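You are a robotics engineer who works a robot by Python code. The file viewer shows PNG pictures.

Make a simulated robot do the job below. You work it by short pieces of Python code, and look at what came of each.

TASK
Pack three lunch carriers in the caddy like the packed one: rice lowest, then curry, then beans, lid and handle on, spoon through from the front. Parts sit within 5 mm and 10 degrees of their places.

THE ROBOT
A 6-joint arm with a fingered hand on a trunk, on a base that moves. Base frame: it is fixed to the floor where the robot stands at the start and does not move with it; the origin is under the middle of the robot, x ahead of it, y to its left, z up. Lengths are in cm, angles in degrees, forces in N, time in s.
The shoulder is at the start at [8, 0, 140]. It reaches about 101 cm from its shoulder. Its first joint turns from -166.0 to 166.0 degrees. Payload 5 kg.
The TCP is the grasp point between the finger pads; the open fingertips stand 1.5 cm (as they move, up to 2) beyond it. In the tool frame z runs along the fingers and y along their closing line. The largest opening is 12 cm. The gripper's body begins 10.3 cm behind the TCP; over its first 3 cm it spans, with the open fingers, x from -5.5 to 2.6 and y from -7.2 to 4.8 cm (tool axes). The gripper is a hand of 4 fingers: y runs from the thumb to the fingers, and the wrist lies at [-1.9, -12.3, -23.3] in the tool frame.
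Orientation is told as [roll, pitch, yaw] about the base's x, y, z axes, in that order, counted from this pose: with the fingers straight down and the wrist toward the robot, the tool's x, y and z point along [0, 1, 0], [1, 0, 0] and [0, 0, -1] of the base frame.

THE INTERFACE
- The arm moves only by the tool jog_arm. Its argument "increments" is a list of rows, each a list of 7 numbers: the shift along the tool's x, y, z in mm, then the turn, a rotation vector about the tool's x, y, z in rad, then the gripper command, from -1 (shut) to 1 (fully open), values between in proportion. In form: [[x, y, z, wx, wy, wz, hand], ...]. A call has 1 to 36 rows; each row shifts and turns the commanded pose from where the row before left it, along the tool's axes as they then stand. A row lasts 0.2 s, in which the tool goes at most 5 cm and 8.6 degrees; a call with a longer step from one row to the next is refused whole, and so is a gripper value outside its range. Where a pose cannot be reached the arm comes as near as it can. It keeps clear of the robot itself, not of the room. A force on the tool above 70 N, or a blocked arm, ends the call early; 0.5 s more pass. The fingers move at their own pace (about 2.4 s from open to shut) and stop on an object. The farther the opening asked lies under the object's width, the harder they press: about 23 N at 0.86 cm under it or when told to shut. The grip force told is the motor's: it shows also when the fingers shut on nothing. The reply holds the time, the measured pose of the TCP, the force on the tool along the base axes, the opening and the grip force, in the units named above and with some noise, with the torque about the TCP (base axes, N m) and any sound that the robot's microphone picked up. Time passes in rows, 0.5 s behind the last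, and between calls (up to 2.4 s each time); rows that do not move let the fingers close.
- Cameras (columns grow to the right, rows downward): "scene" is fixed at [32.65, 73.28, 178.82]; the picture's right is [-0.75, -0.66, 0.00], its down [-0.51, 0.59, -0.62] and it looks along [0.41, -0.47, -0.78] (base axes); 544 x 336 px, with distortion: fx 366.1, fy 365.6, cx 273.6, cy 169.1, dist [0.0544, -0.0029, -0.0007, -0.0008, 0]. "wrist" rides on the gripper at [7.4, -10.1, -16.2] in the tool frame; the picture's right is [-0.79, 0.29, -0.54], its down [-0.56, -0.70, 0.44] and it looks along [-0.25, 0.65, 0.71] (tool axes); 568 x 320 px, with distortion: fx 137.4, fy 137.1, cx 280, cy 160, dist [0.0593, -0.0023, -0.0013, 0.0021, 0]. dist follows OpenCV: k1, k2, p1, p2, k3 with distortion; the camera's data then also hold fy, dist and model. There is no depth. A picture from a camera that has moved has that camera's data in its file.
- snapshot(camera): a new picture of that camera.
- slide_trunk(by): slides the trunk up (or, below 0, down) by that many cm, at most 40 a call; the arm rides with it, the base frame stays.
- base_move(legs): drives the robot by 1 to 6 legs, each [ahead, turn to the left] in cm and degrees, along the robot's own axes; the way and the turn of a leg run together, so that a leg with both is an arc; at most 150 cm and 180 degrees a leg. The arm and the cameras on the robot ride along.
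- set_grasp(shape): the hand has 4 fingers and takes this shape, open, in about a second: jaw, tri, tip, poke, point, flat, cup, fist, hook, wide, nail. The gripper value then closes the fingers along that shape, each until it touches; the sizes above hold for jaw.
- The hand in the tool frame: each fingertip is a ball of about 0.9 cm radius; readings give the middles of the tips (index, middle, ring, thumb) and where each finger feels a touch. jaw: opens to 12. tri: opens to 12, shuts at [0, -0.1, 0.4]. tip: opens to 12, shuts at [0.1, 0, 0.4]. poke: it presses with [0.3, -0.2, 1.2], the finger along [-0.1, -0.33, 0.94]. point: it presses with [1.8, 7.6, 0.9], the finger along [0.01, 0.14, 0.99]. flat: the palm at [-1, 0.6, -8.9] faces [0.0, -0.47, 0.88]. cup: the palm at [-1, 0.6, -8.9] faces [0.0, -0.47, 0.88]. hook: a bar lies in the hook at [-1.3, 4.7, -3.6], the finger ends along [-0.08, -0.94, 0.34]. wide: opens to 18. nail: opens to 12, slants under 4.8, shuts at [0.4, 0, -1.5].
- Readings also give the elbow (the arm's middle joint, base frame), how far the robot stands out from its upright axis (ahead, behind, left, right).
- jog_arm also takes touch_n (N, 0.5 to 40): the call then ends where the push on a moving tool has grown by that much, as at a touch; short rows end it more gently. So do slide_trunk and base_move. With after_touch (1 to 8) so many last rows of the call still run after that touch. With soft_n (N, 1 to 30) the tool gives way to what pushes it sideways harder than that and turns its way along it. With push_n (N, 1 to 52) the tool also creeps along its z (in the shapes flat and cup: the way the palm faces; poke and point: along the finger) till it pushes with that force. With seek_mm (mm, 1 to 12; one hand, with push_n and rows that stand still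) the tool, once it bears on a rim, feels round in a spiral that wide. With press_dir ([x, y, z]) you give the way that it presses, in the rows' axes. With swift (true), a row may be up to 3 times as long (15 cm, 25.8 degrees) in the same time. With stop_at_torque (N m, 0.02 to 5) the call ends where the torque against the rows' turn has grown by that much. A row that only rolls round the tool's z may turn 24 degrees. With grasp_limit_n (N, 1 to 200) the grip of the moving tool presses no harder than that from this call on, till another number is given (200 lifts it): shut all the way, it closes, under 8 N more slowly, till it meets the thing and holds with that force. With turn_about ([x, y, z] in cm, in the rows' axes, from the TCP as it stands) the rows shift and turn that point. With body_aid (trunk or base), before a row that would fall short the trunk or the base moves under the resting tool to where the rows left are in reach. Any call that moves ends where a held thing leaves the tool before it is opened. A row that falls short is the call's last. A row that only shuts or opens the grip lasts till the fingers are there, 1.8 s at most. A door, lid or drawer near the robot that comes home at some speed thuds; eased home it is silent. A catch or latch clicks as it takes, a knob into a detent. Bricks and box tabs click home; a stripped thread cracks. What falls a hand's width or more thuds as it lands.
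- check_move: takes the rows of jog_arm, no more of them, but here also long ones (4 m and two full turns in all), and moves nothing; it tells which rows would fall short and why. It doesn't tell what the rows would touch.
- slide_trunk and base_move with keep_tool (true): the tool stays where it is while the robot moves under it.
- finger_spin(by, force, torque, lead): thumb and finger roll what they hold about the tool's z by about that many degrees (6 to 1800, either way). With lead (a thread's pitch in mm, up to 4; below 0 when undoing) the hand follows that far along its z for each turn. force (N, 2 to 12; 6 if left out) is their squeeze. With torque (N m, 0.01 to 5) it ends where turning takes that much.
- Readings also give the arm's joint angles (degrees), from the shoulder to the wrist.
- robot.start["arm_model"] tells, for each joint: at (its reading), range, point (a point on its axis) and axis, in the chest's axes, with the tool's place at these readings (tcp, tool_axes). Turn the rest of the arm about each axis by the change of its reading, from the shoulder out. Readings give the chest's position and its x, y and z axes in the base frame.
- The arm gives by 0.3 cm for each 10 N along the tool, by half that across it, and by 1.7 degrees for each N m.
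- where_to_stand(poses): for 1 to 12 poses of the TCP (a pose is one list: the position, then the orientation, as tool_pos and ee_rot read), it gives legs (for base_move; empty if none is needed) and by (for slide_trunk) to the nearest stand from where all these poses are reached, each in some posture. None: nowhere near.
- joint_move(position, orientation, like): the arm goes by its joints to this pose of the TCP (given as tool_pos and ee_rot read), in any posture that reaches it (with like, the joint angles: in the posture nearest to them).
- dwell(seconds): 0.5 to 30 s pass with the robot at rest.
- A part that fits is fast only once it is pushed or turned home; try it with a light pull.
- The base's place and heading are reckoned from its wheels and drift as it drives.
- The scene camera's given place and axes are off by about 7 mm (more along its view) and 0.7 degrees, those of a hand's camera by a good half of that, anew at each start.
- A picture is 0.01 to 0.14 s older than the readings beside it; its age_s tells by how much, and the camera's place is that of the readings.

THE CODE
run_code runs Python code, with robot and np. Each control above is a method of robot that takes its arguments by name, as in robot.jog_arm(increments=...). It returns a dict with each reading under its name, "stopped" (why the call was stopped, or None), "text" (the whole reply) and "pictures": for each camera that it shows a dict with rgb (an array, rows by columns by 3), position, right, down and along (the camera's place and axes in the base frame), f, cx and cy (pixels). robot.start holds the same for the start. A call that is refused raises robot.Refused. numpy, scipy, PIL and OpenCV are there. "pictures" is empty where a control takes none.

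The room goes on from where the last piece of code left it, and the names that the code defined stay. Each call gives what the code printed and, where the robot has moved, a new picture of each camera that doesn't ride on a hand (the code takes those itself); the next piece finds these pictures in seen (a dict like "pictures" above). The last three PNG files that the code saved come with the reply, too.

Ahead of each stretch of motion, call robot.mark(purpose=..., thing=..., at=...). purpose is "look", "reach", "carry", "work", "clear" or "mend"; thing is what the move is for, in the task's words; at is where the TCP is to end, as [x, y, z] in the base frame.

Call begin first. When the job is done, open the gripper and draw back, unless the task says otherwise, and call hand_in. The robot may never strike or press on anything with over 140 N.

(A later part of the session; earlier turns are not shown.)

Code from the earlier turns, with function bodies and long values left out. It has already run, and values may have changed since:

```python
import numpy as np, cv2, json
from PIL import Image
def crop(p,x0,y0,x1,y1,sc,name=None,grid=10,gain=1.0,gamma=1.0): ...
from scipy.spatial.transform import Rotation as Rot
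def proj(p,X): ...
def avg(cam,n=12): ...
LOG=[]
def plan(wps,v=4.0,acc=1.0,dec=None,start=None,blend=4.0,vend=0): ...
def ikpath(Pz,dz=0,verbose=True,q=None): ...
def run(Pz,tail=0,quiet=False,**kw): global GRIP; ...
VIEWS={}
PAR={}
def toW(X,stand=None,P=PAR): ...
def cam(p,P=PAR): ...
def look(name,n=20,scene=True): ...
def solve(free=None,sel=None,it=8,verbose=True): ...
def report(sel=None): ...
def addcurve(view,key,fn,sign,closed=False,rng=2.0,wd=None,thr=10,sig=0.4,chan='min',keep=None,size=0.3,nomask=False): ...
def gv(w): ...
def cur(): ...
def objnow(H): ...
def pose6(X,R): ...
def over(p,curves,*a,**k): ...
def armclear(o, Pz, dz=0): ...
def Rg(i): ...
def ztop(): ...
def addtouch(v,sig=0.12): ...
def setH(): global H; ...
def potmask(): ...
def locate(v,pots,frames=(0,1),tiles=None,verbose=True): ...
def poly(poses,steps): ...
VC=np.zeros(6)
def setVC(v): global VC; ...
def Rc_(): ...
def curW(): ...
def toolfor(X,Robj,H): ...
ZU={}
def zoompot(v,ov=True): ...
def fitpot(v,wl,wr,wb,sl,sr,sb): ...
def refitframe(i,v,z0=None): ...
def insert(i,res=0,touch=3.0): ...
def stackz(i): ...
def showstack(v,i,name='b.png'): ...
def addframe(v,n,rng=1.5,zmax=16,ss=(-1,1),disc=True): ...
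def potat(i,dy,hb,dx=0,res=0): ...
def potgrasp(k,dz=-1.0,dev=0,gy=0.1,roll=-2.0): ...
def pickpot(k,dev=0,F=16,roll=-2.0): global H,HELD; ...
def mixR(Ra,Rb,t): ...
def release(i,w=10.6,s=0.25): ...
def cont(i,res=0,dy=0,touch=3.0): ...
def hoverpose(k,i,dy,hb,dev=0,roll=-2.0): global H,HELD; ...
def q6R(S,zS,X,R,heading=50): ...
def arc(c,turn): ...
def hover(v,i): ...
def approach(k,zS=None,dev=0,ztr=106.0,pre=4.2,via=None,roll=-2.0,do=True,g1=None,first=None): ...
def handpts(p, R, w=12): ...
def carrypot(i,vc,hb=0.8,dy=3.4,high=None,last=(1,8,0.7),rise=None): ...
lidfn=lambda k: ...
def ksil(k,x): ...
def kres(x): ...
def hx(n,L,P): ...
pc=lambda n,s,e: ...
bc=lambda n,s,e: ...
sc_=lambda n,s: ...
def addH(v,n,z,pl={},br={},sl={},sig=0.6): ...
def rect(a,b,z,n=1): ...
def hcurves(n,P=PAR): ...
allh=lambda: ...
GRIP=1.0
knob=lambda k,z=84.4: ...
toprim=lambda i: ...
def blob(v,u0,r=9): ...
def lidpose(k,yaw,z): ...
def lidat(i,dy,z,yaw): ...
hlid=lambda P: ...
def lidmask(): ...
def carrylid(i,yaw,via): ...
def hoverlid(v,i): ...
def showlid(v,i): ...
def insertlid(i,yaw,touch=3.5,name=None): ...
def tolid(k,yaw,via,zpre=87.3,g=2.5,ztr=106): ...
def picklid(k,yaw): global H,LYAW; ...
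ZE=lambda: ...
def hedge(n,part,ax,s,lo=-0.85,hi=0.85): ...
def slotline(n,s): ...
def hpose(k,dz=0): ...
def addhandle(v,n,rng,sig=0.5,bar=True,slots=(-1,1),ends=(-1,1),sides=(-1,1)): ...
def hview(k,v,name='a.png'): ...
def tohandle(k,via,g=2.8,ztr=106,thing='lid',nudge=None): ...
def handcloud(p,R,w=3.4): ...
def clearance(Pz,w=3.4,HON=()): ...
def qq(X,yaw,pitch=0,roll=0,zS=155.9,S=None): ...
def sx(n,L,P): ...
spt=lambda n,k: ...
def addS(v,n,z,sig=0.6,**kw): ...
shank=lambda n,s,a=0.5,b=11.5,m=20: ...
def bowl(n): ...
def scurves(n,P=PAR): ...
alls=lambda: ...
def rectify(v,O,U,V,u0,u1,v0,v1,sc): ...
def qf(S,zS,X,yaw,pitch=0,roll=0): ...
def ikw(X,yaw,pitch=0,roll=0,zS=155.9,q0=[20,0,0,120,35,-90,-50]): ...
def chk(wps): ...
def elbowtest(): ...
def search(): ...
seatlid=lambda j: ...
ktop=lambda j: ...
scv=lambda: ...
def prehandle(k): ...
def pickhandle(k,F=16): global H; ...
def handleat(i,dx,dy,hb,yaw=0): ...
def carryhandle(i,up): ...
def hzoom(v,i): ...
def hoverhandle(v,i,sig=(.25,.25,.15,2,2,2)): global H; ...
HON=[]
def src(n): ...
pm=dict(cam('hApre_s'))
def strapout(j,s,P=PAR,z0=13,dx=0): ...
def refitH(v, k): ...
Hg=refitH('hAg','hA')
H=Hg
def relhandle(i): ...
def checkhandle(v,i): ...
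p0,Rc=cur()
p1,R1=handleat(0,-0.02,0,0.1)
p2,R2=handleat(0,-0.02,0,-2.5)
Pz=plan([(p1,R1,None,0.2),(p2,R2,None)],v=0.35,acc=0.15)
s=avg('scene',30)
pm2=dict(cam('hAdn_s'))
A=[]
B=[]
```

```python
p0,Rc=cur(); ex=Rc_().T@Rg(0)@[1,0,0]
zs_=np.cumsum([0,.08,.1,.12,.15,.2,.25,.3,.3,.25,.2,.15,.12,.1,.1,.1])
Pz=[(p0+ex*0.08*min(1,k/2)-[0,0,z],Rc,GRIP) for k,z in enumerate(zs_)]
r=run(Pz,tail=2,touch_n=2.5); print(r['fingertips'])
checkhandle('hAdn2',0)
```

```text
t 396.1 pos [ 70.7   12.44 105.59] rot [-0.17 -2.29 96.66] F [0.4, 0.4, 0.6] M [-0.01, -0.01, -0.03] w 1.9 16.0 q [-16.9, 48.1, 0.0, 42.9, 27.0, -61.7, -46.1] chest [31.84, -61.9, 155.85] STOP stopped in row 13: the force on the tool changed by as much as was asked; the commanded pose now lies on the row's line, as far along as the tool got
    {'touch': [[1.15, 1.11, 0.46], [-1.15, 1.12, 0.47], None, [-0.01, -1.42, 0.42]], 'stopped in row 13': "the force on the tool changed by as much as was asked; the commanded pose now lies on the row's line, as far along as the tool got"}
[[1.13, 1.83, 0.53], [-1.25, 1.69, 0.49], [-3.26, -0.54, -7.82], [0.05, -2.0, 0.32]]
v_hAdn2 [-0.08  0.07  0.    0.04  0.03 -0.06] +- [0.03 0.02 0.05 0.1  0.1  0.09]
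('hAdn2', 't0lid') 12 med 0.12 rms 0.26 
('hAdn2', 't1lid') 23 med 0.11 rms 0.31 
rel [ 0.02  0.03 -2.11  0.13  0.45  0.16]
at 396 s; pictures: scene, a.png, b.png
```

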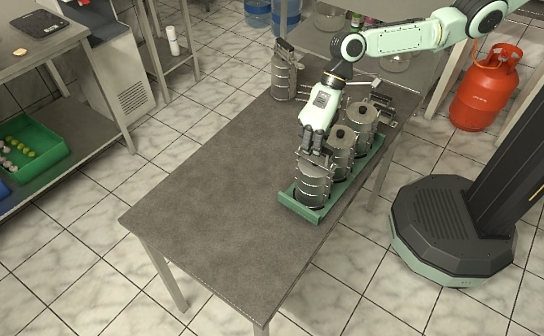

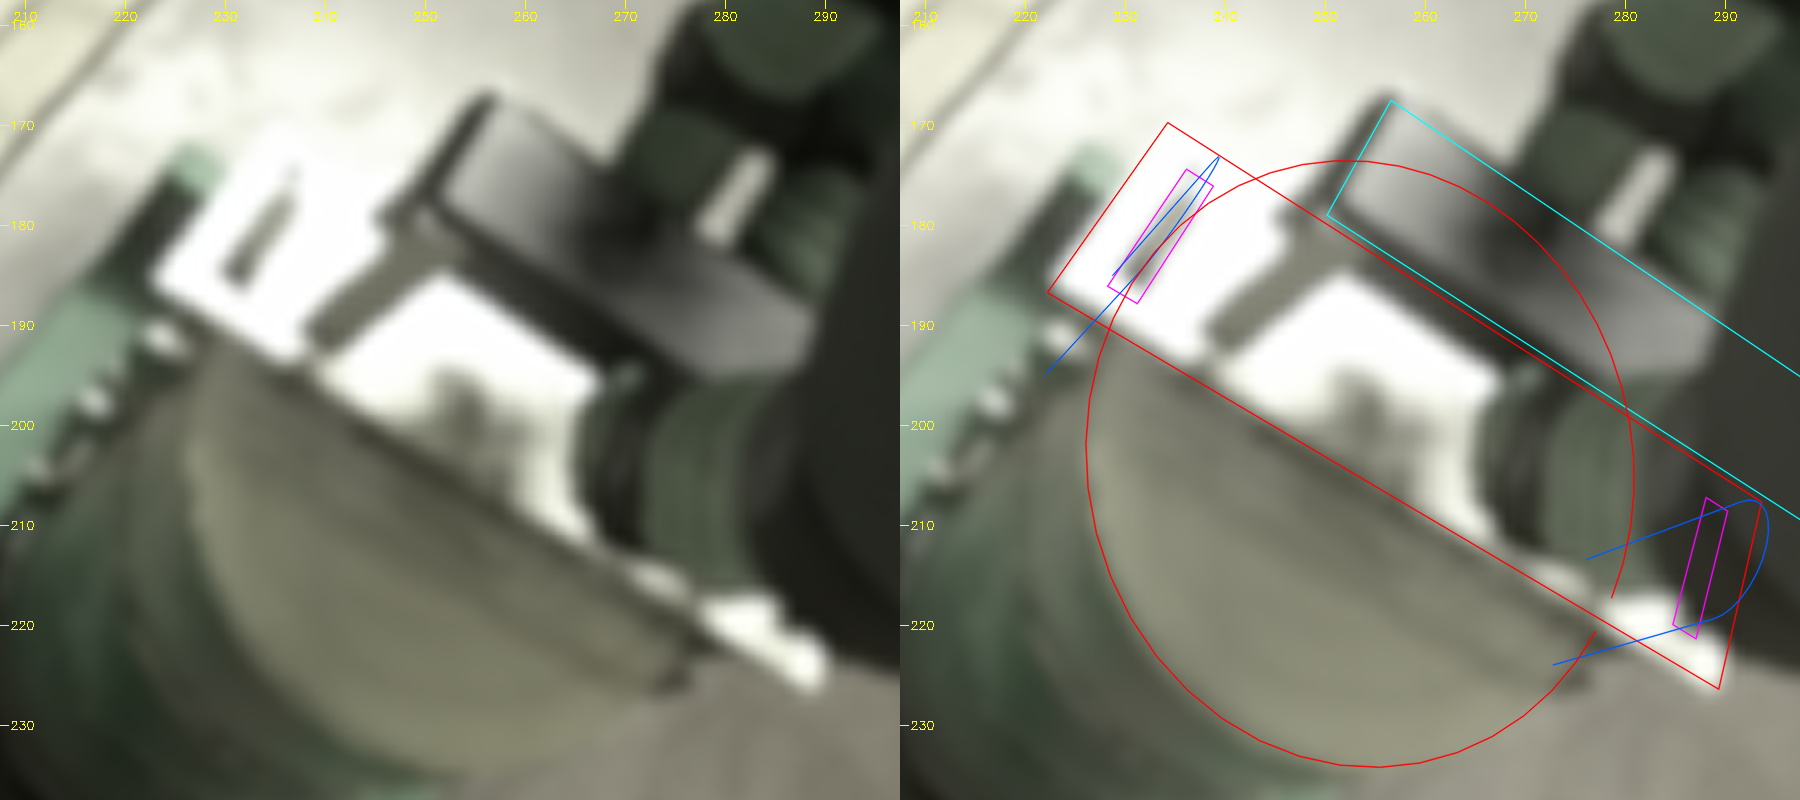

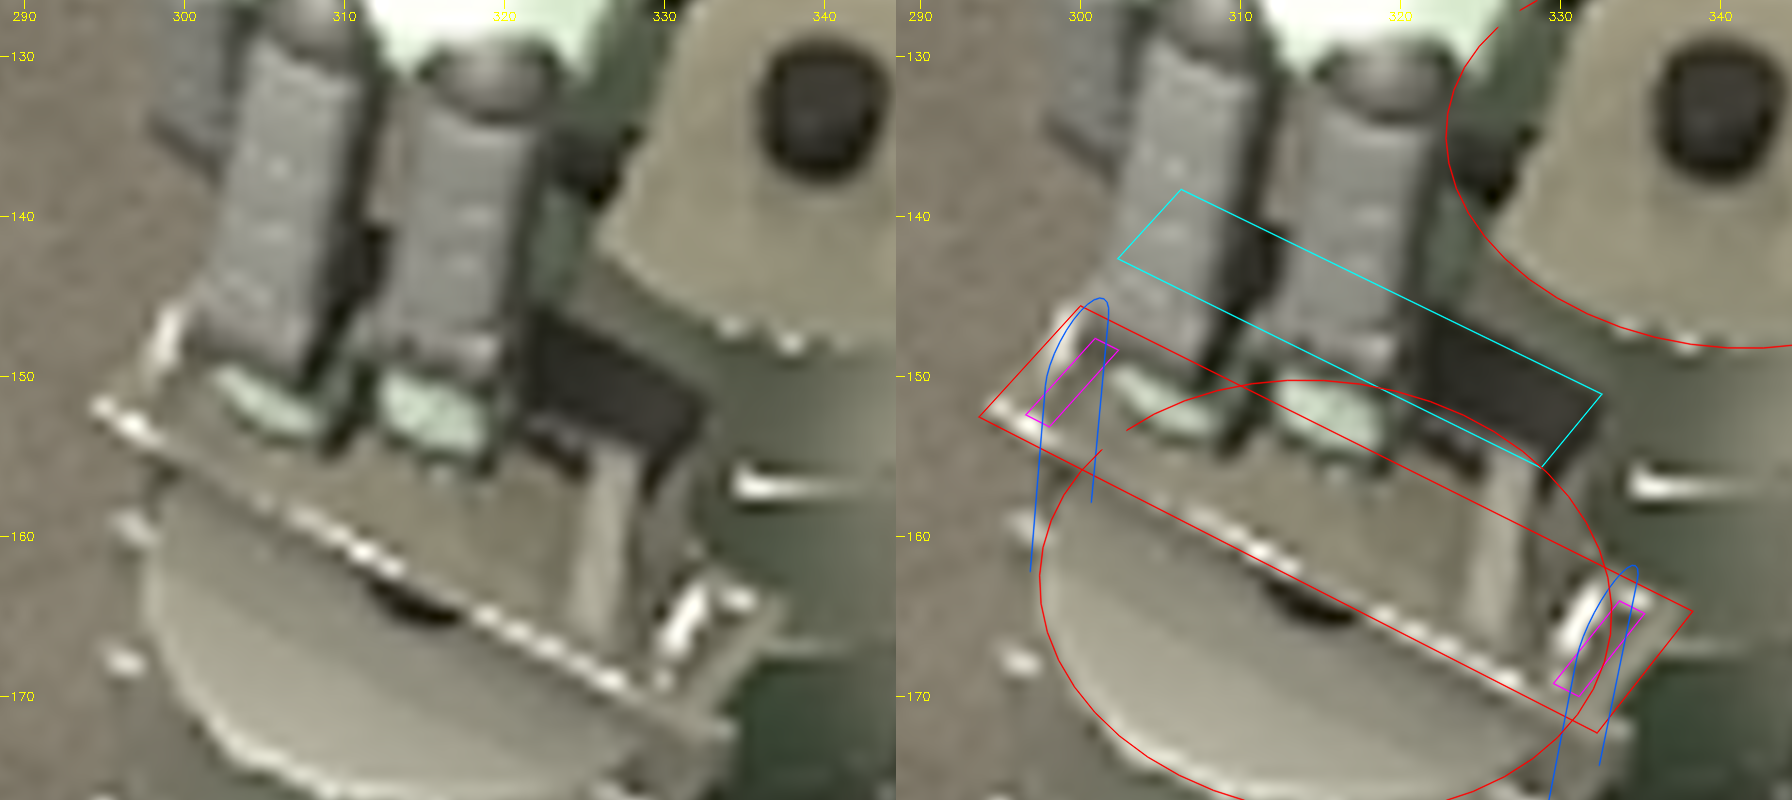

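```python
def nexthandle(i,k,via,go=True):
    p0,Rc=cur(); p2,R2=hpose(k,3.0); g=gv(3.4)
    global GRIP
    G0=GRIP; GRIP=g
    Pa=[(p0,Rc,G0),(p0,Rc,gv(2.8)),(p0,Rc,g)]
    Pb=plan([(p0+[0,0,4.5],Rc,g,2.5)]+[(np.array(x,float),mixR(Rc,R2,f),g,5) for x,f in via]+[(p2+[0,0,6],R2,g,4),(p2,R2,g)],v=4.5,acc=0.8,dec=0.6); GRIP=G0
    Pz=Pa+Pb[1:]; o=ikpath(Pz); assert o[:,7].max()<0.2; cl=clearance(Pz,3.4,HON); print(armclear(o,Pz),cl)
    if not go: return
    assert cl[3:].min()>0.8
    robot.mark(purpose='clear',thing='handle',at=(p0+[0,0,3]).round(1).tolist())
    n=3+int(np.argmax([p[2]>p0[2]+2.5 for p,_,_ in Pb[1:]]))
    robot.mark(purpose='reach',thing='handle',at=hpose(k)[0].round(1).tolist())
    run(Pz,tail=1); HON.append(i)
nexthandle(0,'hB',[([72.5,-27,110],0.8)],go=False)
```

```text
rows 23 ikerr 0.00 qmin [ -17.    1.    0.   43.   25. -104.  -81.] qmax [ 26.  48.   0. 113.  38. -62. -41.] dq 9.0 elbow zmin [ 43. -56. 115.]
(np.float64(25.8), array([ 55., -28., 131.])) [3.8 3.8 3.8 4.1 4.9 6.3 7.  7.3 7.4 6.9 7.1 7.3 6.8 7.  8.6 8.8 7.6 7.3 7.8 8.5 8.7 8.7 8.7 8.7]
at 396 s; pictures: none, as the robot has not moved
```

```python
def releasehandle(i,up=3.5):
    p0,Rc=cur(); g=gv(3.4); robot.mark(purpose='clear',thing='handle',at=(p0+[0,0,up]).round(1).tolist())
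    Pz=[(p0,Rc,GRIP),(p0,Rc,g)]+[(p0+[0,0,z*up],Rc,g) for z in(0.08,0.3,0.62,0.88,1)]
    r=run(Pz); HON.append(i); look('h%drel'%i); PAR['v_h%drel'%i][:]=VC
def reachhandle(k,via):
    p0,Rc=cur(); p2,R2=hpose(k,3.0); g=gv(3.4)
    Pz=plan([(np.array(x,float),mixR(Rc,R2,f),g,6) for x,f in via]+[(p2+[0,0,6],R2,g,4),(p2,R2,g)],v=4.5,acc=0.9,dec=0.6)
    o=ikpath(Pz); assert o[:,7].max()<0.2; cl=clearance(Pz,3.4,HON); print(armclear(o,Pz),cl); assert cl.min()>1.5
    robot.mark(purpose='reach',thing='handle',at=hpose(k)[0].round(1).tolist()); run(Pz,tail=1); prehandle(k)
releasehandle(0)
reachhandle('hB',[([72.7,-28,109.5],0.8)])
c=cam('hBpre_s'); Image.fromarray(np.hstack([crop(c,285,125,345,185,14,gamma=.8),crop(cam('h0rel'),195,150,305,260,840/110)])).save('b.png')
```

```text
t 398.4 pos [ 70.84  12.41 109.03] rot [-0.15 -2.21 96.73] F [-0.7, -0.6, 0.3] M [0.0, -0.04, 0.0] w 3.33 0.0 q [-16.8, 47.8, 0.0, 49.6, 25.8, -67.3, -43.2] chest [31.85, -61.88, 155.85]  
rows 20 ikerr 0.01 qmin [ -17.    1.    0.   50.   26. -103.  -81.] qmax [ 26.  48.   0. 112.  38. -67. -42.] dq 8.0 elbow zmin [ 43. -56. 115.]
(np.float64(26.8), array([ 53., -36., 124.])) [2.1 2.1 2.1 2.1 3.5 6.2 6.3 6.6 6.8 6.3 6.5 8.4 8.8 7.9 7.5 7.9 8.5 8.7 8.7 8.7 8.7]
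t 402.9 pos [ 72.62 -34.6   90.04] rot [-0.19 -1.63 94.45] F [0.0, 0.2, 0.2] M [-0.01, 0.02, -0.01] w 3.33 0.1 q [26.2, 1.2, 0.0, 91.3, 38.1, -85.8, -81.0] chest [31.85, -61.89, 155.85]  
v_hBpre [ 0.04  0.19  0.02  0.1  -0.06  0.06] +- [0.02 0.02 0.03 0.1  0.08 0.06]
('hBpre', 'hBps-1') 9 med 0.05 rms 0.09 
('hBpre', 'hBps1') 3 med 0.15 rms 0.18 
('hBpre', 'hBpe-1') 6 med 0.40 rms 0.38 
('hBpre', 'hBsl-1') 6 med 0.10 rms 0.11 
('hBpre', 'hCps-1') 14 med 0.09 rms 0.17 
('hBpre', 'hCps1') 3 med 0.05 rms 0.18 
('hBpre', 'hCpe-1') 6 med 0.10 rms 0.16 
('hBpre', 'hCsl-1') 6 med 0.21 rms 0.22 
('hBpre', 'sAbowl') 11 med 0.11 rms 0.20 
('hBpre', 'sBbowl') 34 med 0.19 rms 0.28 
('hBpre', 'sCbowl') 35 med 0.18 rms 0.22
at 403 s; pictures: scene, a.png, b.png
```

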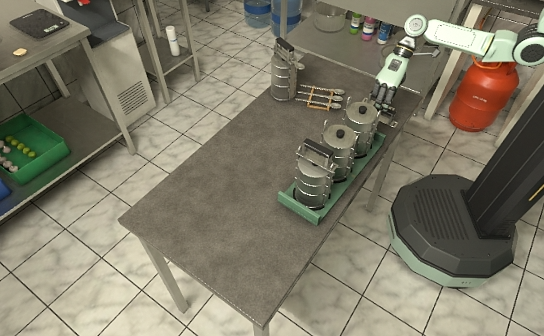

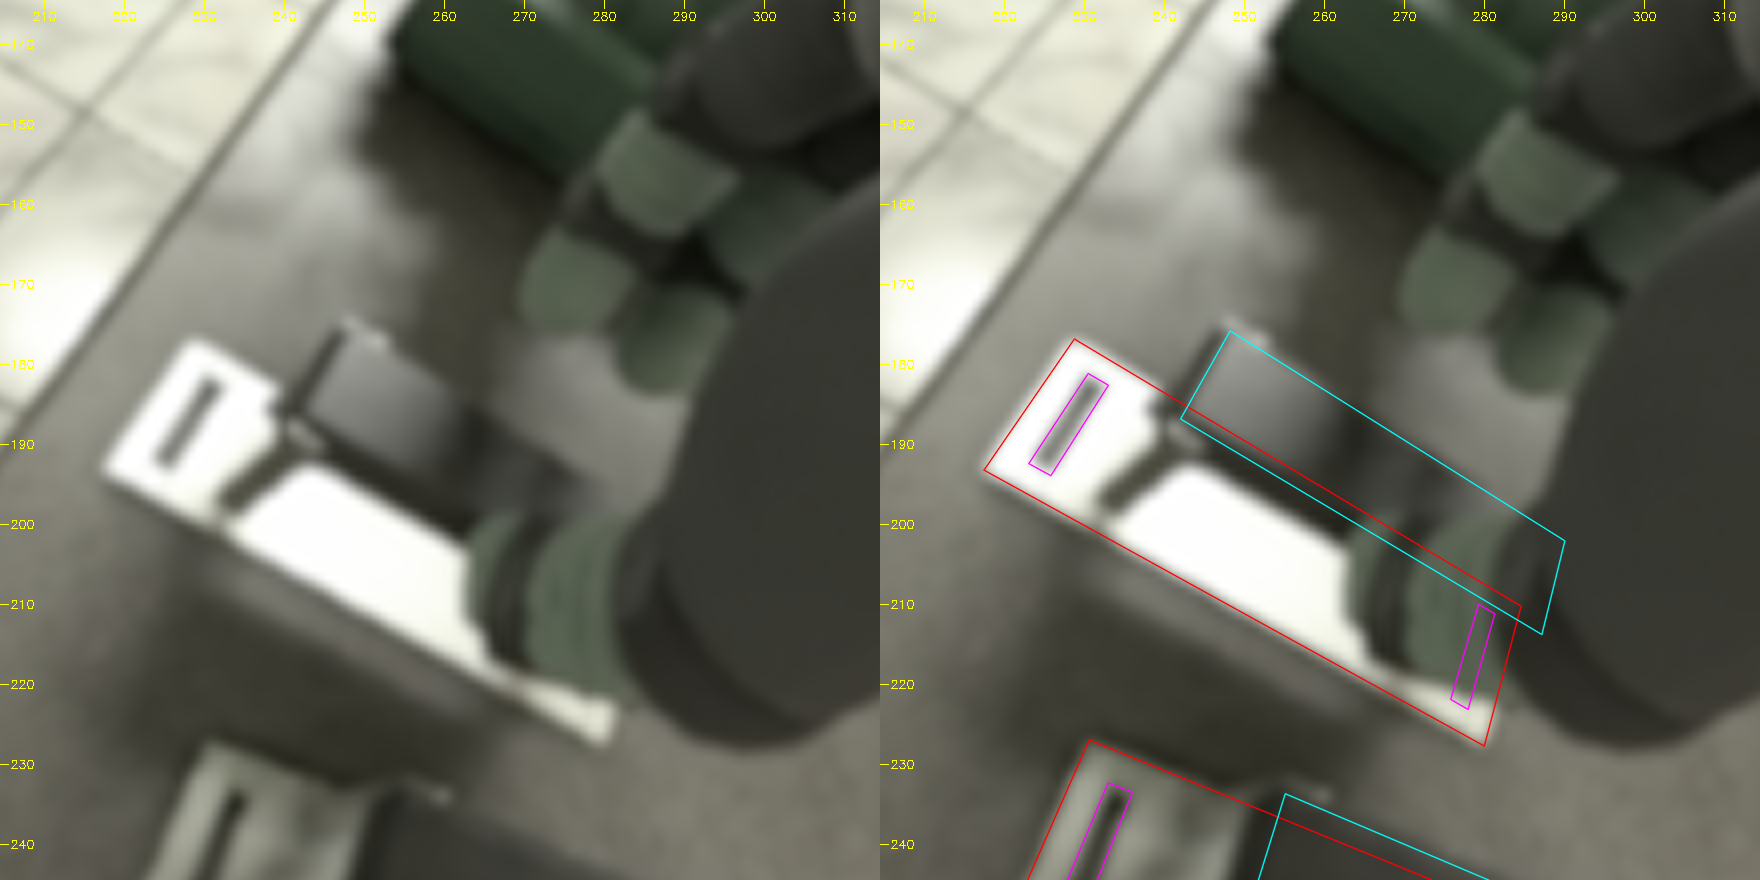

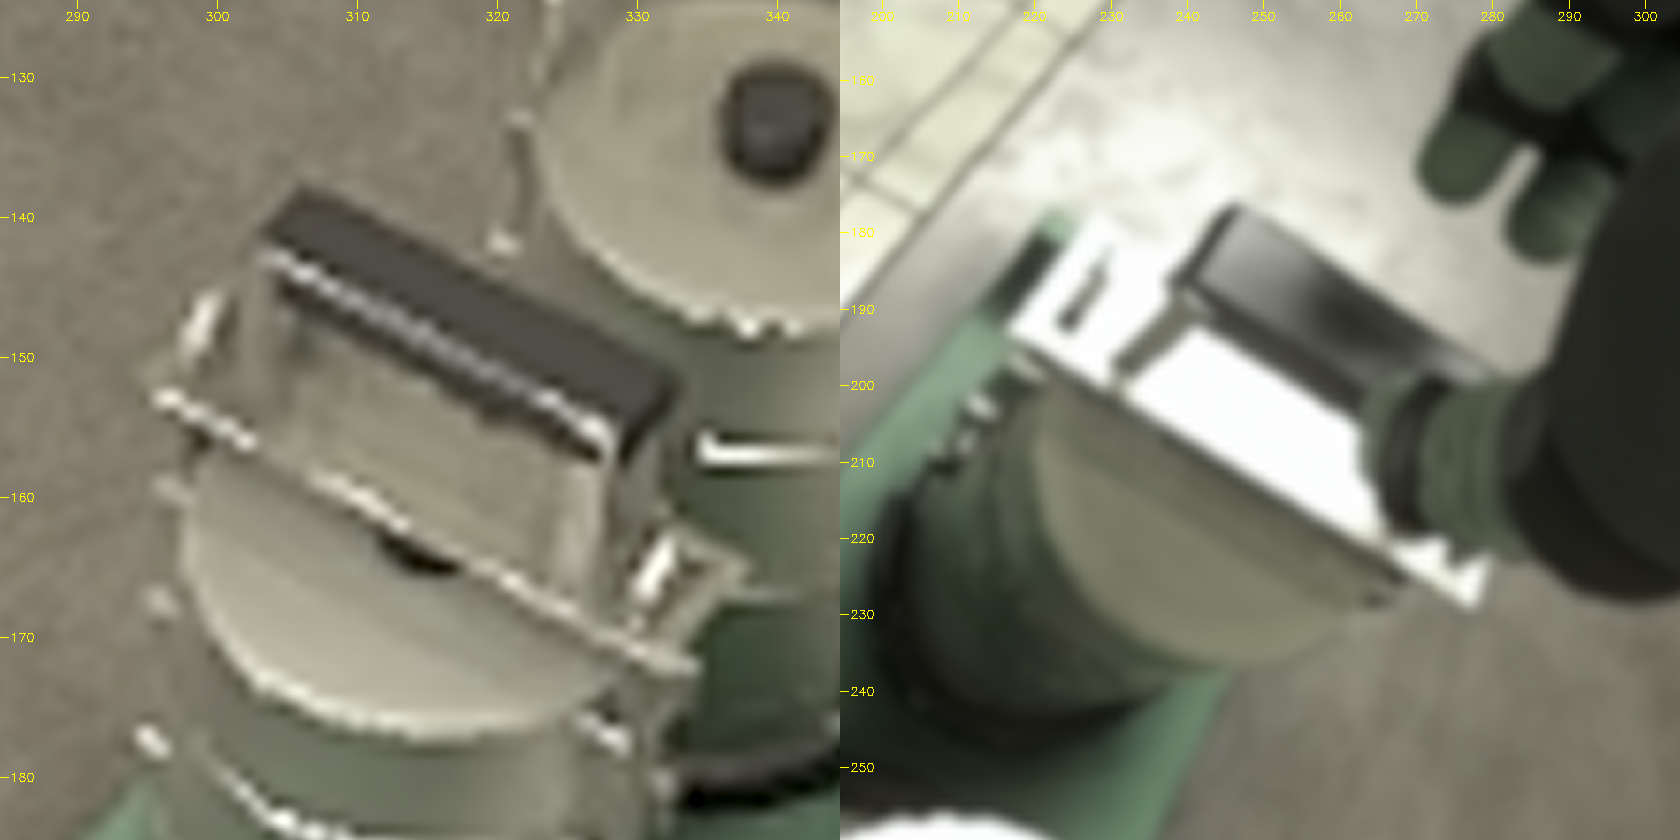

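```python
pickhandle('hB',F=20)
Hg=refitH('hBg','hB'); print(Hg[0],H[0],np.degrees(Rot.from_matrix(Hg[1]@H[1].T).as_rotvec()))
bx=(215,160,300,232)
Image.fromarray(np.hstack([crop(cam('hBg'),*bx,11),over(cam('hBg'),hcurves('hh'),bx,11)])).save('b.png')
```

```text
rows 8 ikerr 0.01 qmin [ 26.   1.   0.  85.  38. -86. -85.] qmax [ 27.   2.   0.  92.  39. -82. -81.] dq 2.0 elbow zmin [ 42. -56. 115.]
t 405.9 pos [ 72.69 -34.44  86.84] rot [ 0.06 -2.14 94.43] F [-0.2, -0.1, 0.0] M [-0.03, 0.0, 0.0] w 2.13 19.8 q [26.4, 1.9, 0.0, 85.1, 38.9, -81.7, -84.4] chest [31.86, -61.89, 155.85]  
    {'mean force': [-0.11, 0.18, 0.03], 'touch': [[1.07, 1.25, 0.39], [-1.11, 1.2, 0.42], None, [0.14, -1.31, 0.27]]}
[[1.17, 1.93, 0.41], [-1.21, 1.9, 0.43], [-3.32, -0.73, -7.62], [0.13, -1.94, 0.28]]
H [-0.01 -0.36  4.8 ]
hh [ 71.64 -32.73  82.07   3.82   0.11   0.13] +- [0.02 0.05 0.08 0.44 1.23 0.67]
('hBg', 'hhps-1') 11 med 0.13 rms 0.13 
('hBg', 'hhps1') 3 med 0.07 rms 0.08 
('hBg', 'hhpe-1') 6 med 0.16 rms 0.15 
('hBg', 'hhsl-1') 6 med 0.13 rms 0.14 
[-0.   -0.14  4.79] [-0.01 -0.36  4.8 ] [-0.11  0.08  1.08]
at 406 s; pictures: scene, b.png
```

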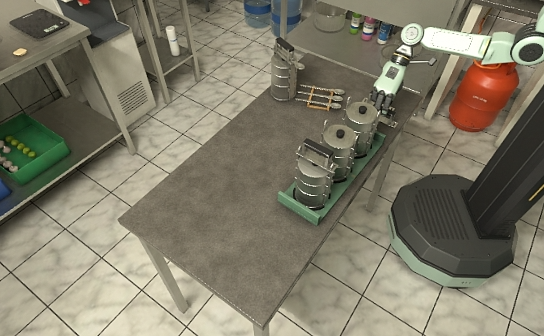

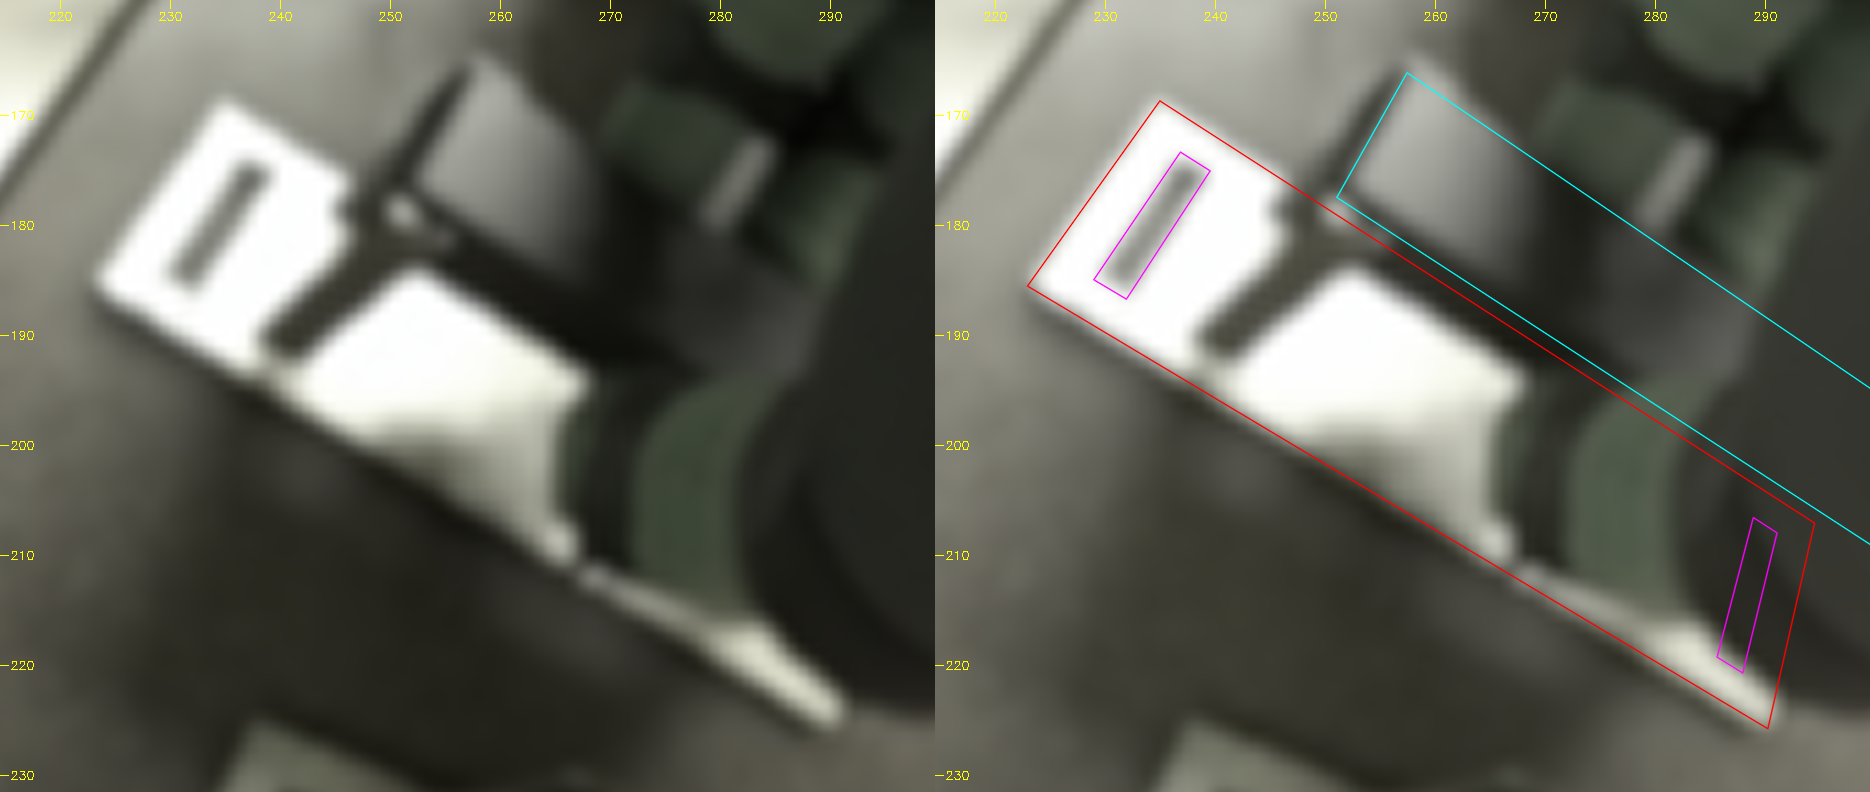

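```python
H=Hg
def carryhandle(i,up,hb=1.0,mid=True):
    p0,Rc=cur(); p2,R2=handleat(i,0,0,hb)
    wp=[(p0+[0,0,8],Rc,None,3),(np.r_[up,p2[2]+1.2],mixR(Rc,R2,0.6),None,5)]+([(p2+[0.2,-3,0.9],R2,None,3)] if mid else [])+[(p2,R2,None)]
    Pz=plan(wp,v=4.0,acc=0.6,dec=0.5); o=ikpath(Pz); assert o[:,7].max()<0.2; print(armclear(o,Pz),clearance(Pz,2,HON).min())
    for p,R,g in Pz:
        C=toW(p)+(H[0]+np.array([[a,b,0] for a in np.linspace(-6.3,6.3,8) for b in(-1.7,1.7)])@H[1].T)@R.T
        for j in range(3):
            near=np.linalg.norm(C[:,:2]-PAR['g%d'%j][:2],axis=1)<7.5
            if near.any(): assert C[near,2].min()>ztop()+0.7,(p,j)
    robot.mark(purpose='carry',thing='handle',at=handleat(i,0,0,-2.1)[0].round(1).tolist())
    r=run(Pz,tail=1); print(r['fingertips'])
carryhandle(1,[72.7,-27])
checkhandle('hBh',1)
```

```text
rows 20 ikerr 0.01 qmin [  -9.    1.    0.   83.   27. -103.  -84.] qmax [ 27.  29.   0. 112.  39. -82. -42.] dq 5.0 elbow zmin [ 42. -56. 115.]
(np.float64(26.6), array([ 52., -38., 122.])) 5.6
t 410.2 pos [ 71.38  -1.23 108.47] rot [ 0.17 -1.86 95.05] F [-0.6, 0.1, -0.3] M [-0.02, -0.01, -0.02] w 2.13 20.1 q [-9.0, 29.1, 0.0, 83.1, 26.9, -83.5, -41.8] chest [31.86, -61.86, 155.85]  
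    {'touch': [[1.12, 1.27, 0.43], [-1.1, 1.17, 0.32], None, [-0.06, -1.31, 0.31]]}
[[1.17, 1.93, 0.41], [-1.21, 1.9, 0.43], [-3.29, -0.49, -7.85], [-0.01, -1.9, 0.42]]
v_hBh [-0.01  0.07 -0.01 -0.02 -0.01  0.05] +- [0.03 0.02 0.04 0.09 0.1  0.08]
('hBh', 't0lid') 16 med 0.53 rms 0.63 
('hBh', 't1lid') 16 med 0.62 rms 0.67 
('hBh', 't2lid') 22 med 0.12 rms 0.36 
rel [-0.08 -0.06  0.99  0.15 -0.28  0.29]
at 410 s; pictures: scene, a.png, b.png
```

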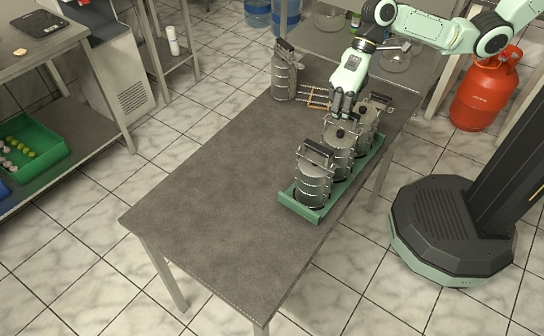

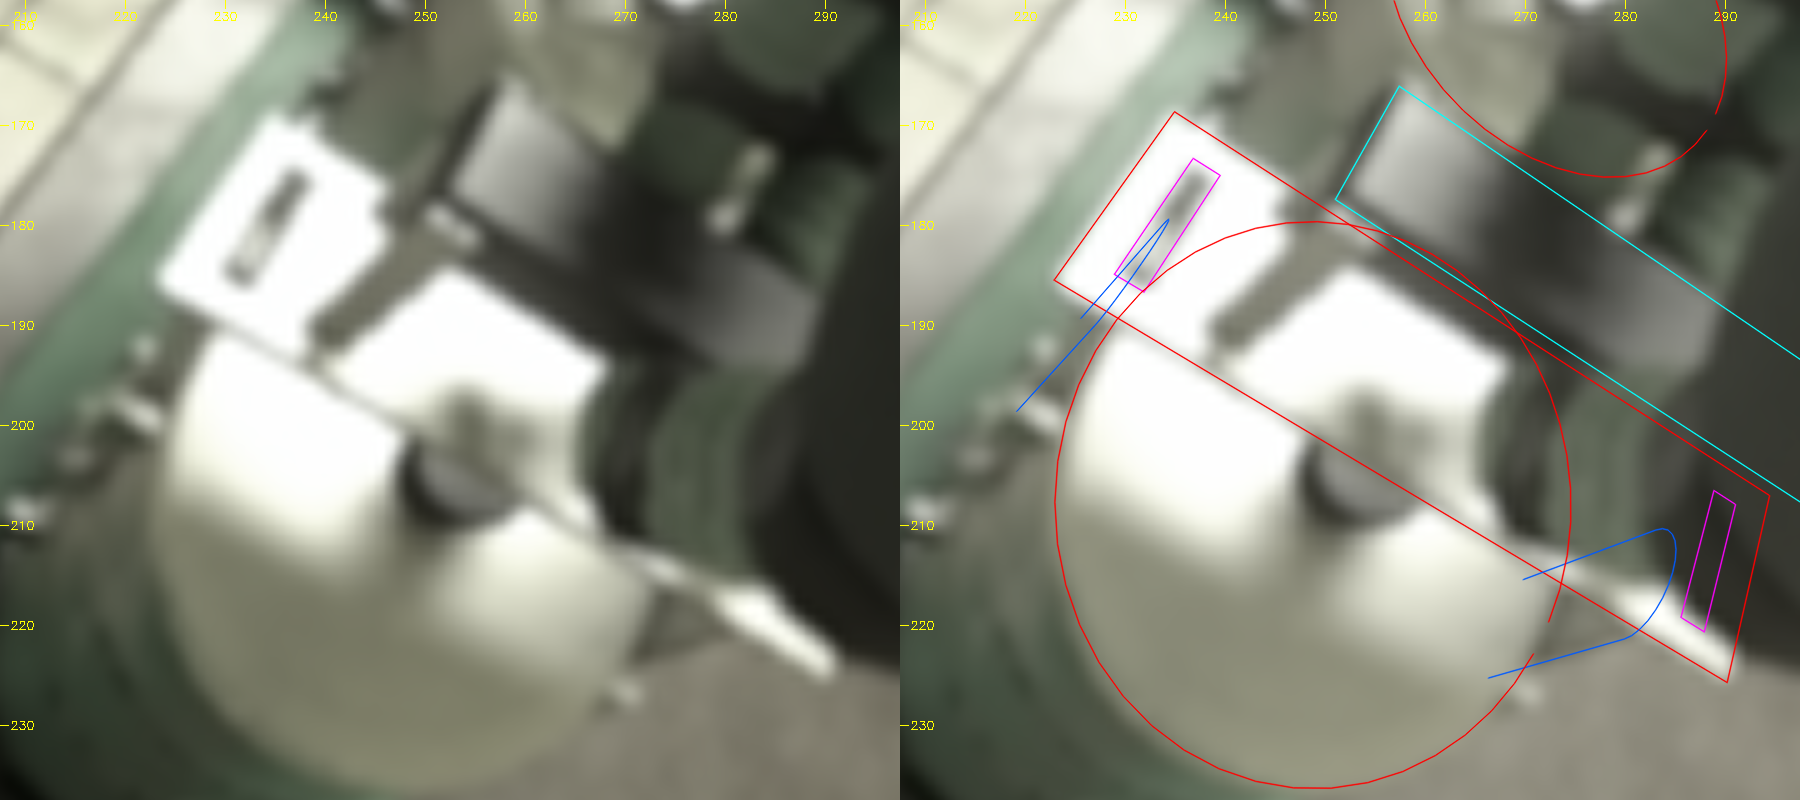

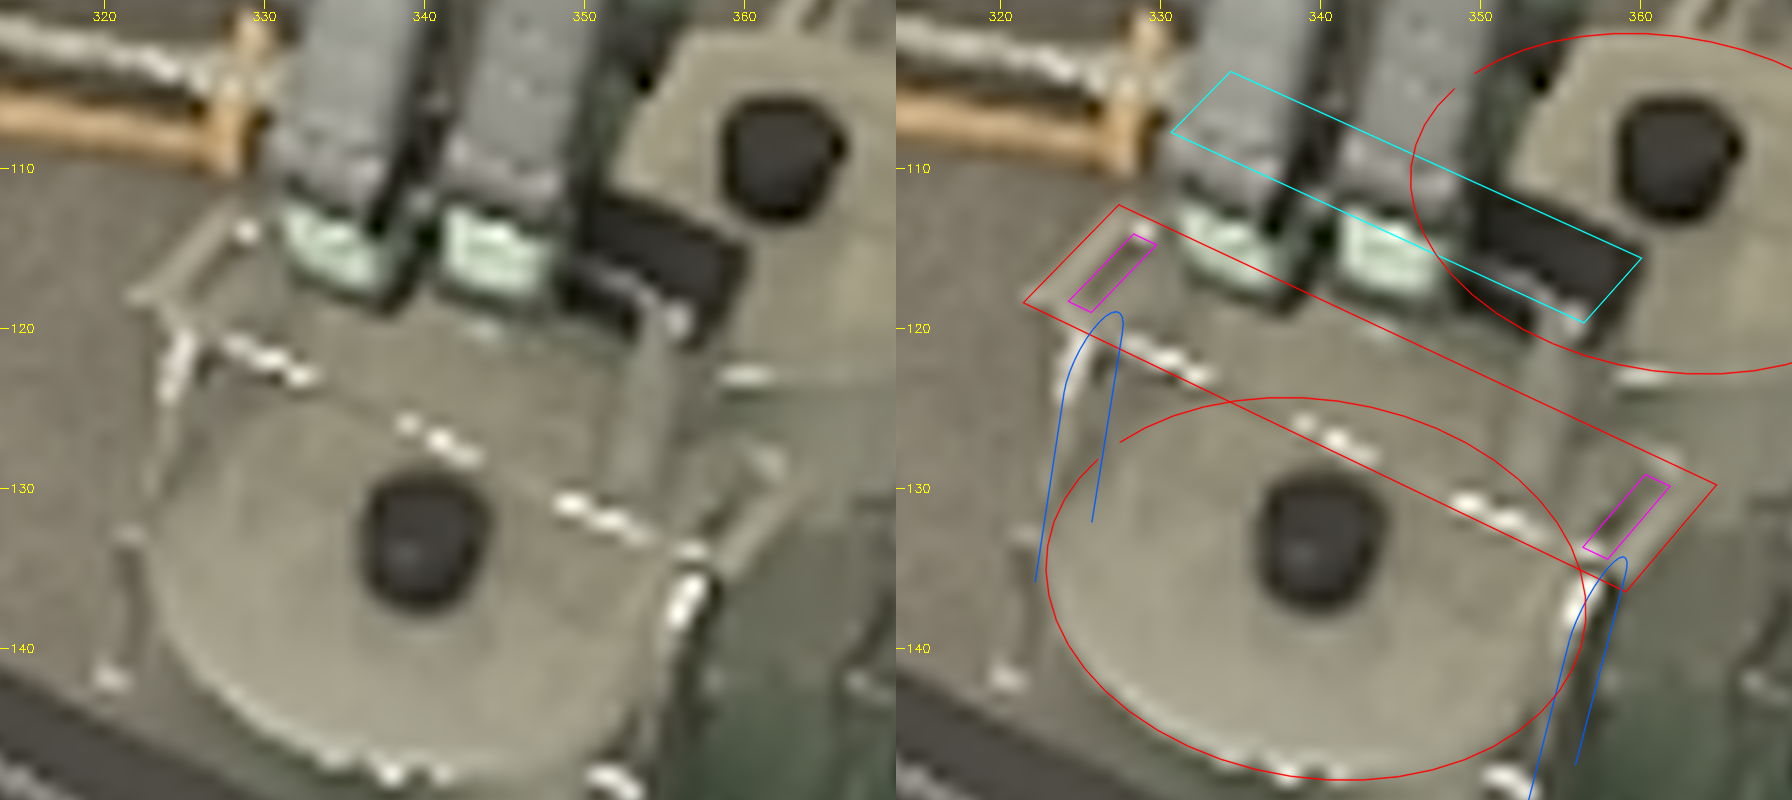

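```python
def lowerhandle(i,dx,dy=0,tn=3.0):
    p0,Rc=cur(); hb0=relhandle(i)[2]; p1,R1=handleat(i,dx,dy,0)
    hbs=[0.62*hb0+0.2,0.35*hb0+0.2,0.3,0.16,0.04,-0.08,-0.2,-0.36,-0.6,-0.9,-1.2,-1.5,-1.75,-1.92,-2.06,-2.18,-2.3,-2.42,-2.54]
    Pz=[(p0,Rc,GRIP)]+[(np.r_[p0[:2]+(p1[:2]-p0[:2])*min(1,(k+1)/2),p1[2]+h],mixR(Rc,R1,min(1,(k+1)/2)),GRIP) for k,h in enumerate(hbs)]
    print(p1-p0); r=run(Pz,tail=1,touch_n=tn); print(r['fingertips'])
lowerhandle(1,0.07)
checkhandle('hBdn',1)
```

```text
[ 0.12  0.04 -0.99]
t 414.6 pos [ 71.55  -1.24 105.42] rot [-0.44 -2.33 95.03] F [-0.7, 0.7, 1.6] M [0.02, -0.01, 0.02] w 2.15 20.1 q [-8.9, 27.9, 0.0, 79.4, 27.3, -78.7, -44.3] chest [31.84, -61.9, 155.85] STOP stopped in row 19: the force on the tool changed by as much as was asked; the commanded pose now lies on the row's line, as far along as the tool got
    {'touch': [[1.12, 1.33, 0.4], [-1.19, 1.17, 0.4], None, [0.02, -1.21, 0.32]], 'stopped in row 19': "the force on the tool changed by as much as was asked; the commanded pose now lies on the row's line, as far along as the tool got"}
[[1.17, 1.93, 0.41], [-1.21, 1.9, 0.43], [-3.29, -0.49, -7.85], [0.01, -1.95, 0.35]]
v_hBdn [-0.05  0.15  0.02  0.02  0.02 -0.04] +- [0.03 0.02 0.04 0.09 0.1  0.08]
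('hBdn', 't0lid') 15 med 0.46 rms 0.52 
('hBdn', 't1lid') 14 med 0.58 rms 0.67 
('hBdn', 't2lid') 21 med 0.24 rms 0.35 
rel [ 0.11  0.05 -2.04  0.03  0.24 -0.29]
at 415 s; pictures: scene, a.png, b.png
```

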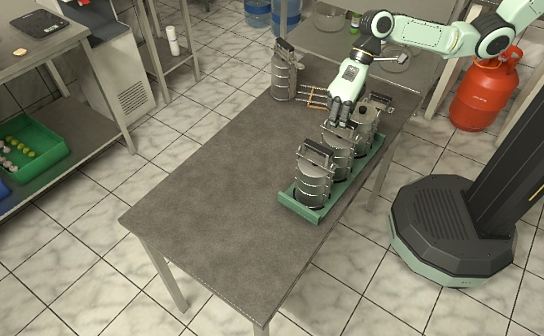

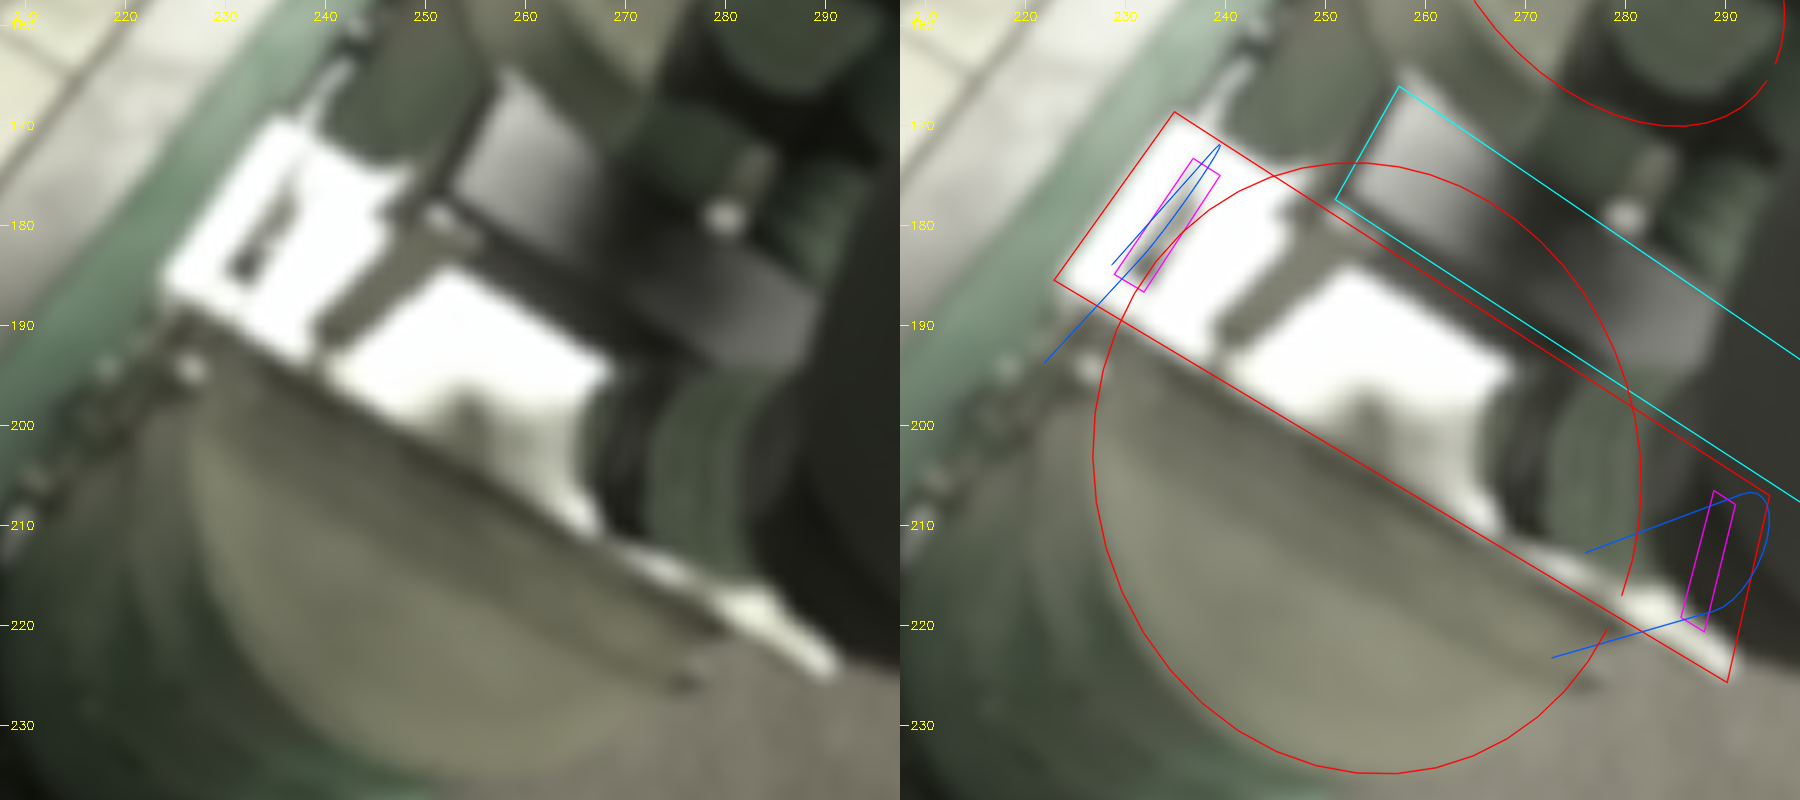

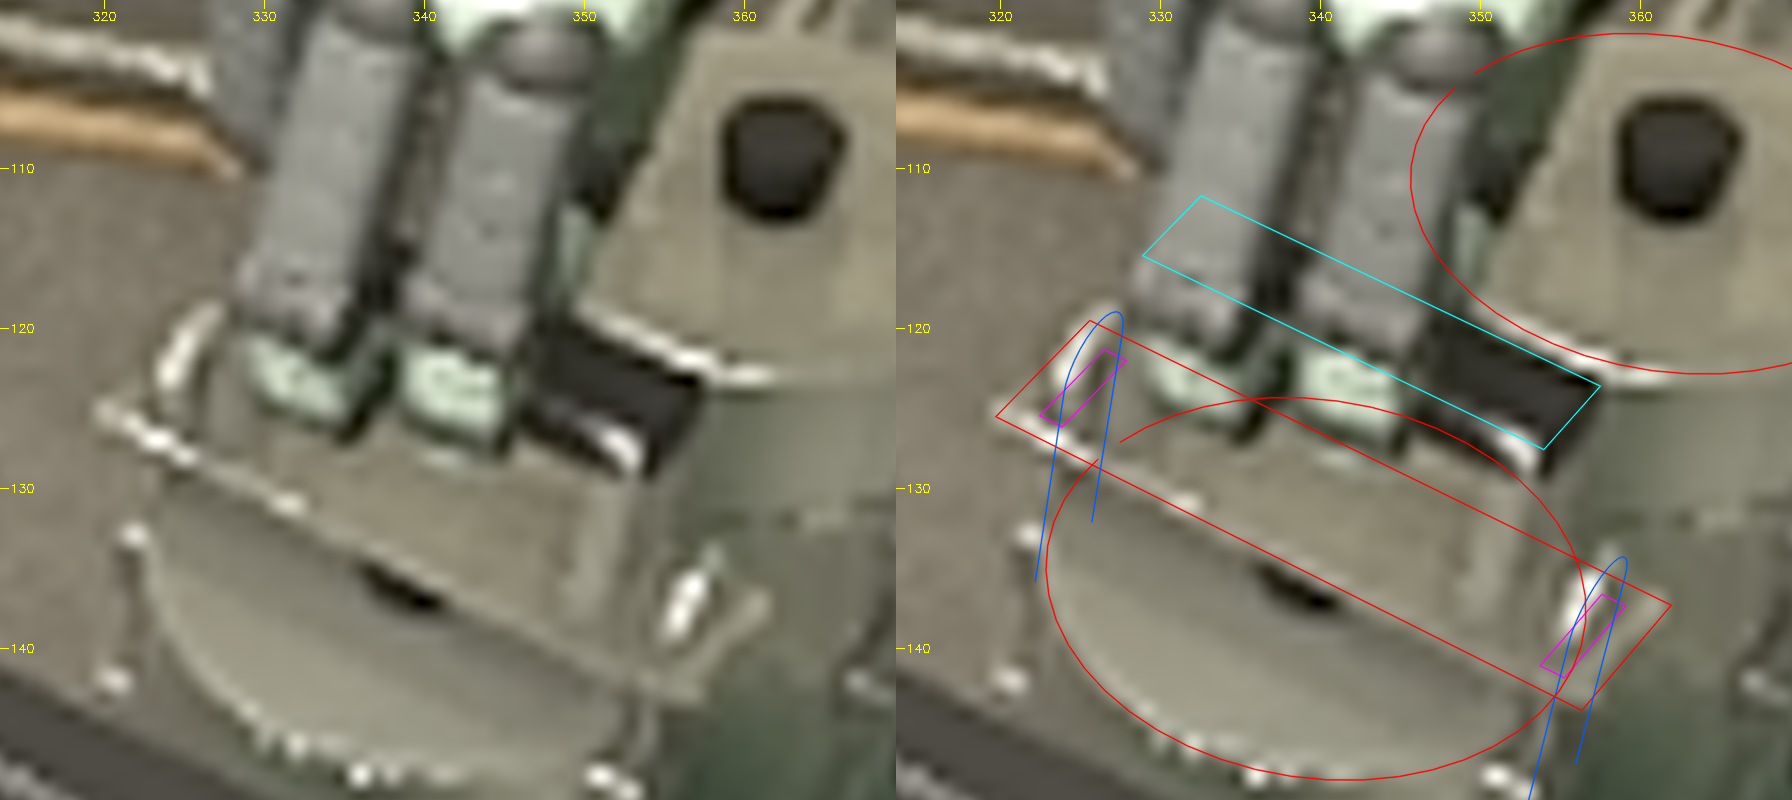

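```python
releasehandle(1)
reachhandle('hC',[([76.5,-31,109],0.8)])
c=cam('hCpre_s'); Image.fromarray(crop(c,285,85,385,185,9,gamma=.8)).save('b.png')
```

```text
t 416.9 pos [ 71.53  -1.25 108.81] rot [-0.36 -2.21 94.88] F [0.0, 0.0, 0.1] M [-0.01, 0.0, 0.02] w 3.48 0.0 q [-9.0, 29.1, 0.0, 83.3, 26.9, -83.2, -41.9] chest [31.85, -61.88, 155.85]  
rows 18 ikerr 0.00 qmin [  -9.    8.    0.   82.   27. -107.  -92.] qmax [ 36.  29.   0. 107.  41. -83. -42.] dq 6.0 elbow zmin [ 48. -56. 116.]
(np.float64(26.8), array([ 52., -38., 122.])) [ 1.9  1.9  1.9  1.9  3.3  5.7  5.4  5.7  8.1 10.5 11.5 11.8 12.8 14.1 14.9 15.2 15.2 15.2 15.2]
t 421.1 pos [ 77.76 -40.23  89.71] rot [-0.02 -2.38 98.35] F [-0.7, 0.1, -0.1] M [0.01, -0.03, 0.01] w 3.48 0.0 q [35.5, 8.4, 0.0, 82.1, 39.3, -92.6, -92.4] chest [31.87, -61.9, 155.85]  
v_hCpre [-0.06  0.1   0.08  0.06 -0.04  0.06] +- [0.02 0.03 0.04 0.1  0.09 0.08]
('hCpre', 'hCps-1') 9 med 0.10 rms 0.11 
('hCpre', 'hCps1') 3 med 0.05 rms 0.07 
('hCpre', 'hCpe-1') 6 med 0.03 rms 0.07 
('hCpre', 'hCsl-1') 6 med 0.21 rms 0.19 
('hCpre', 'sCbowl') 23 med 0.29 rms 0.41
at 421 s; pictures: scene, a.png, b.png
```

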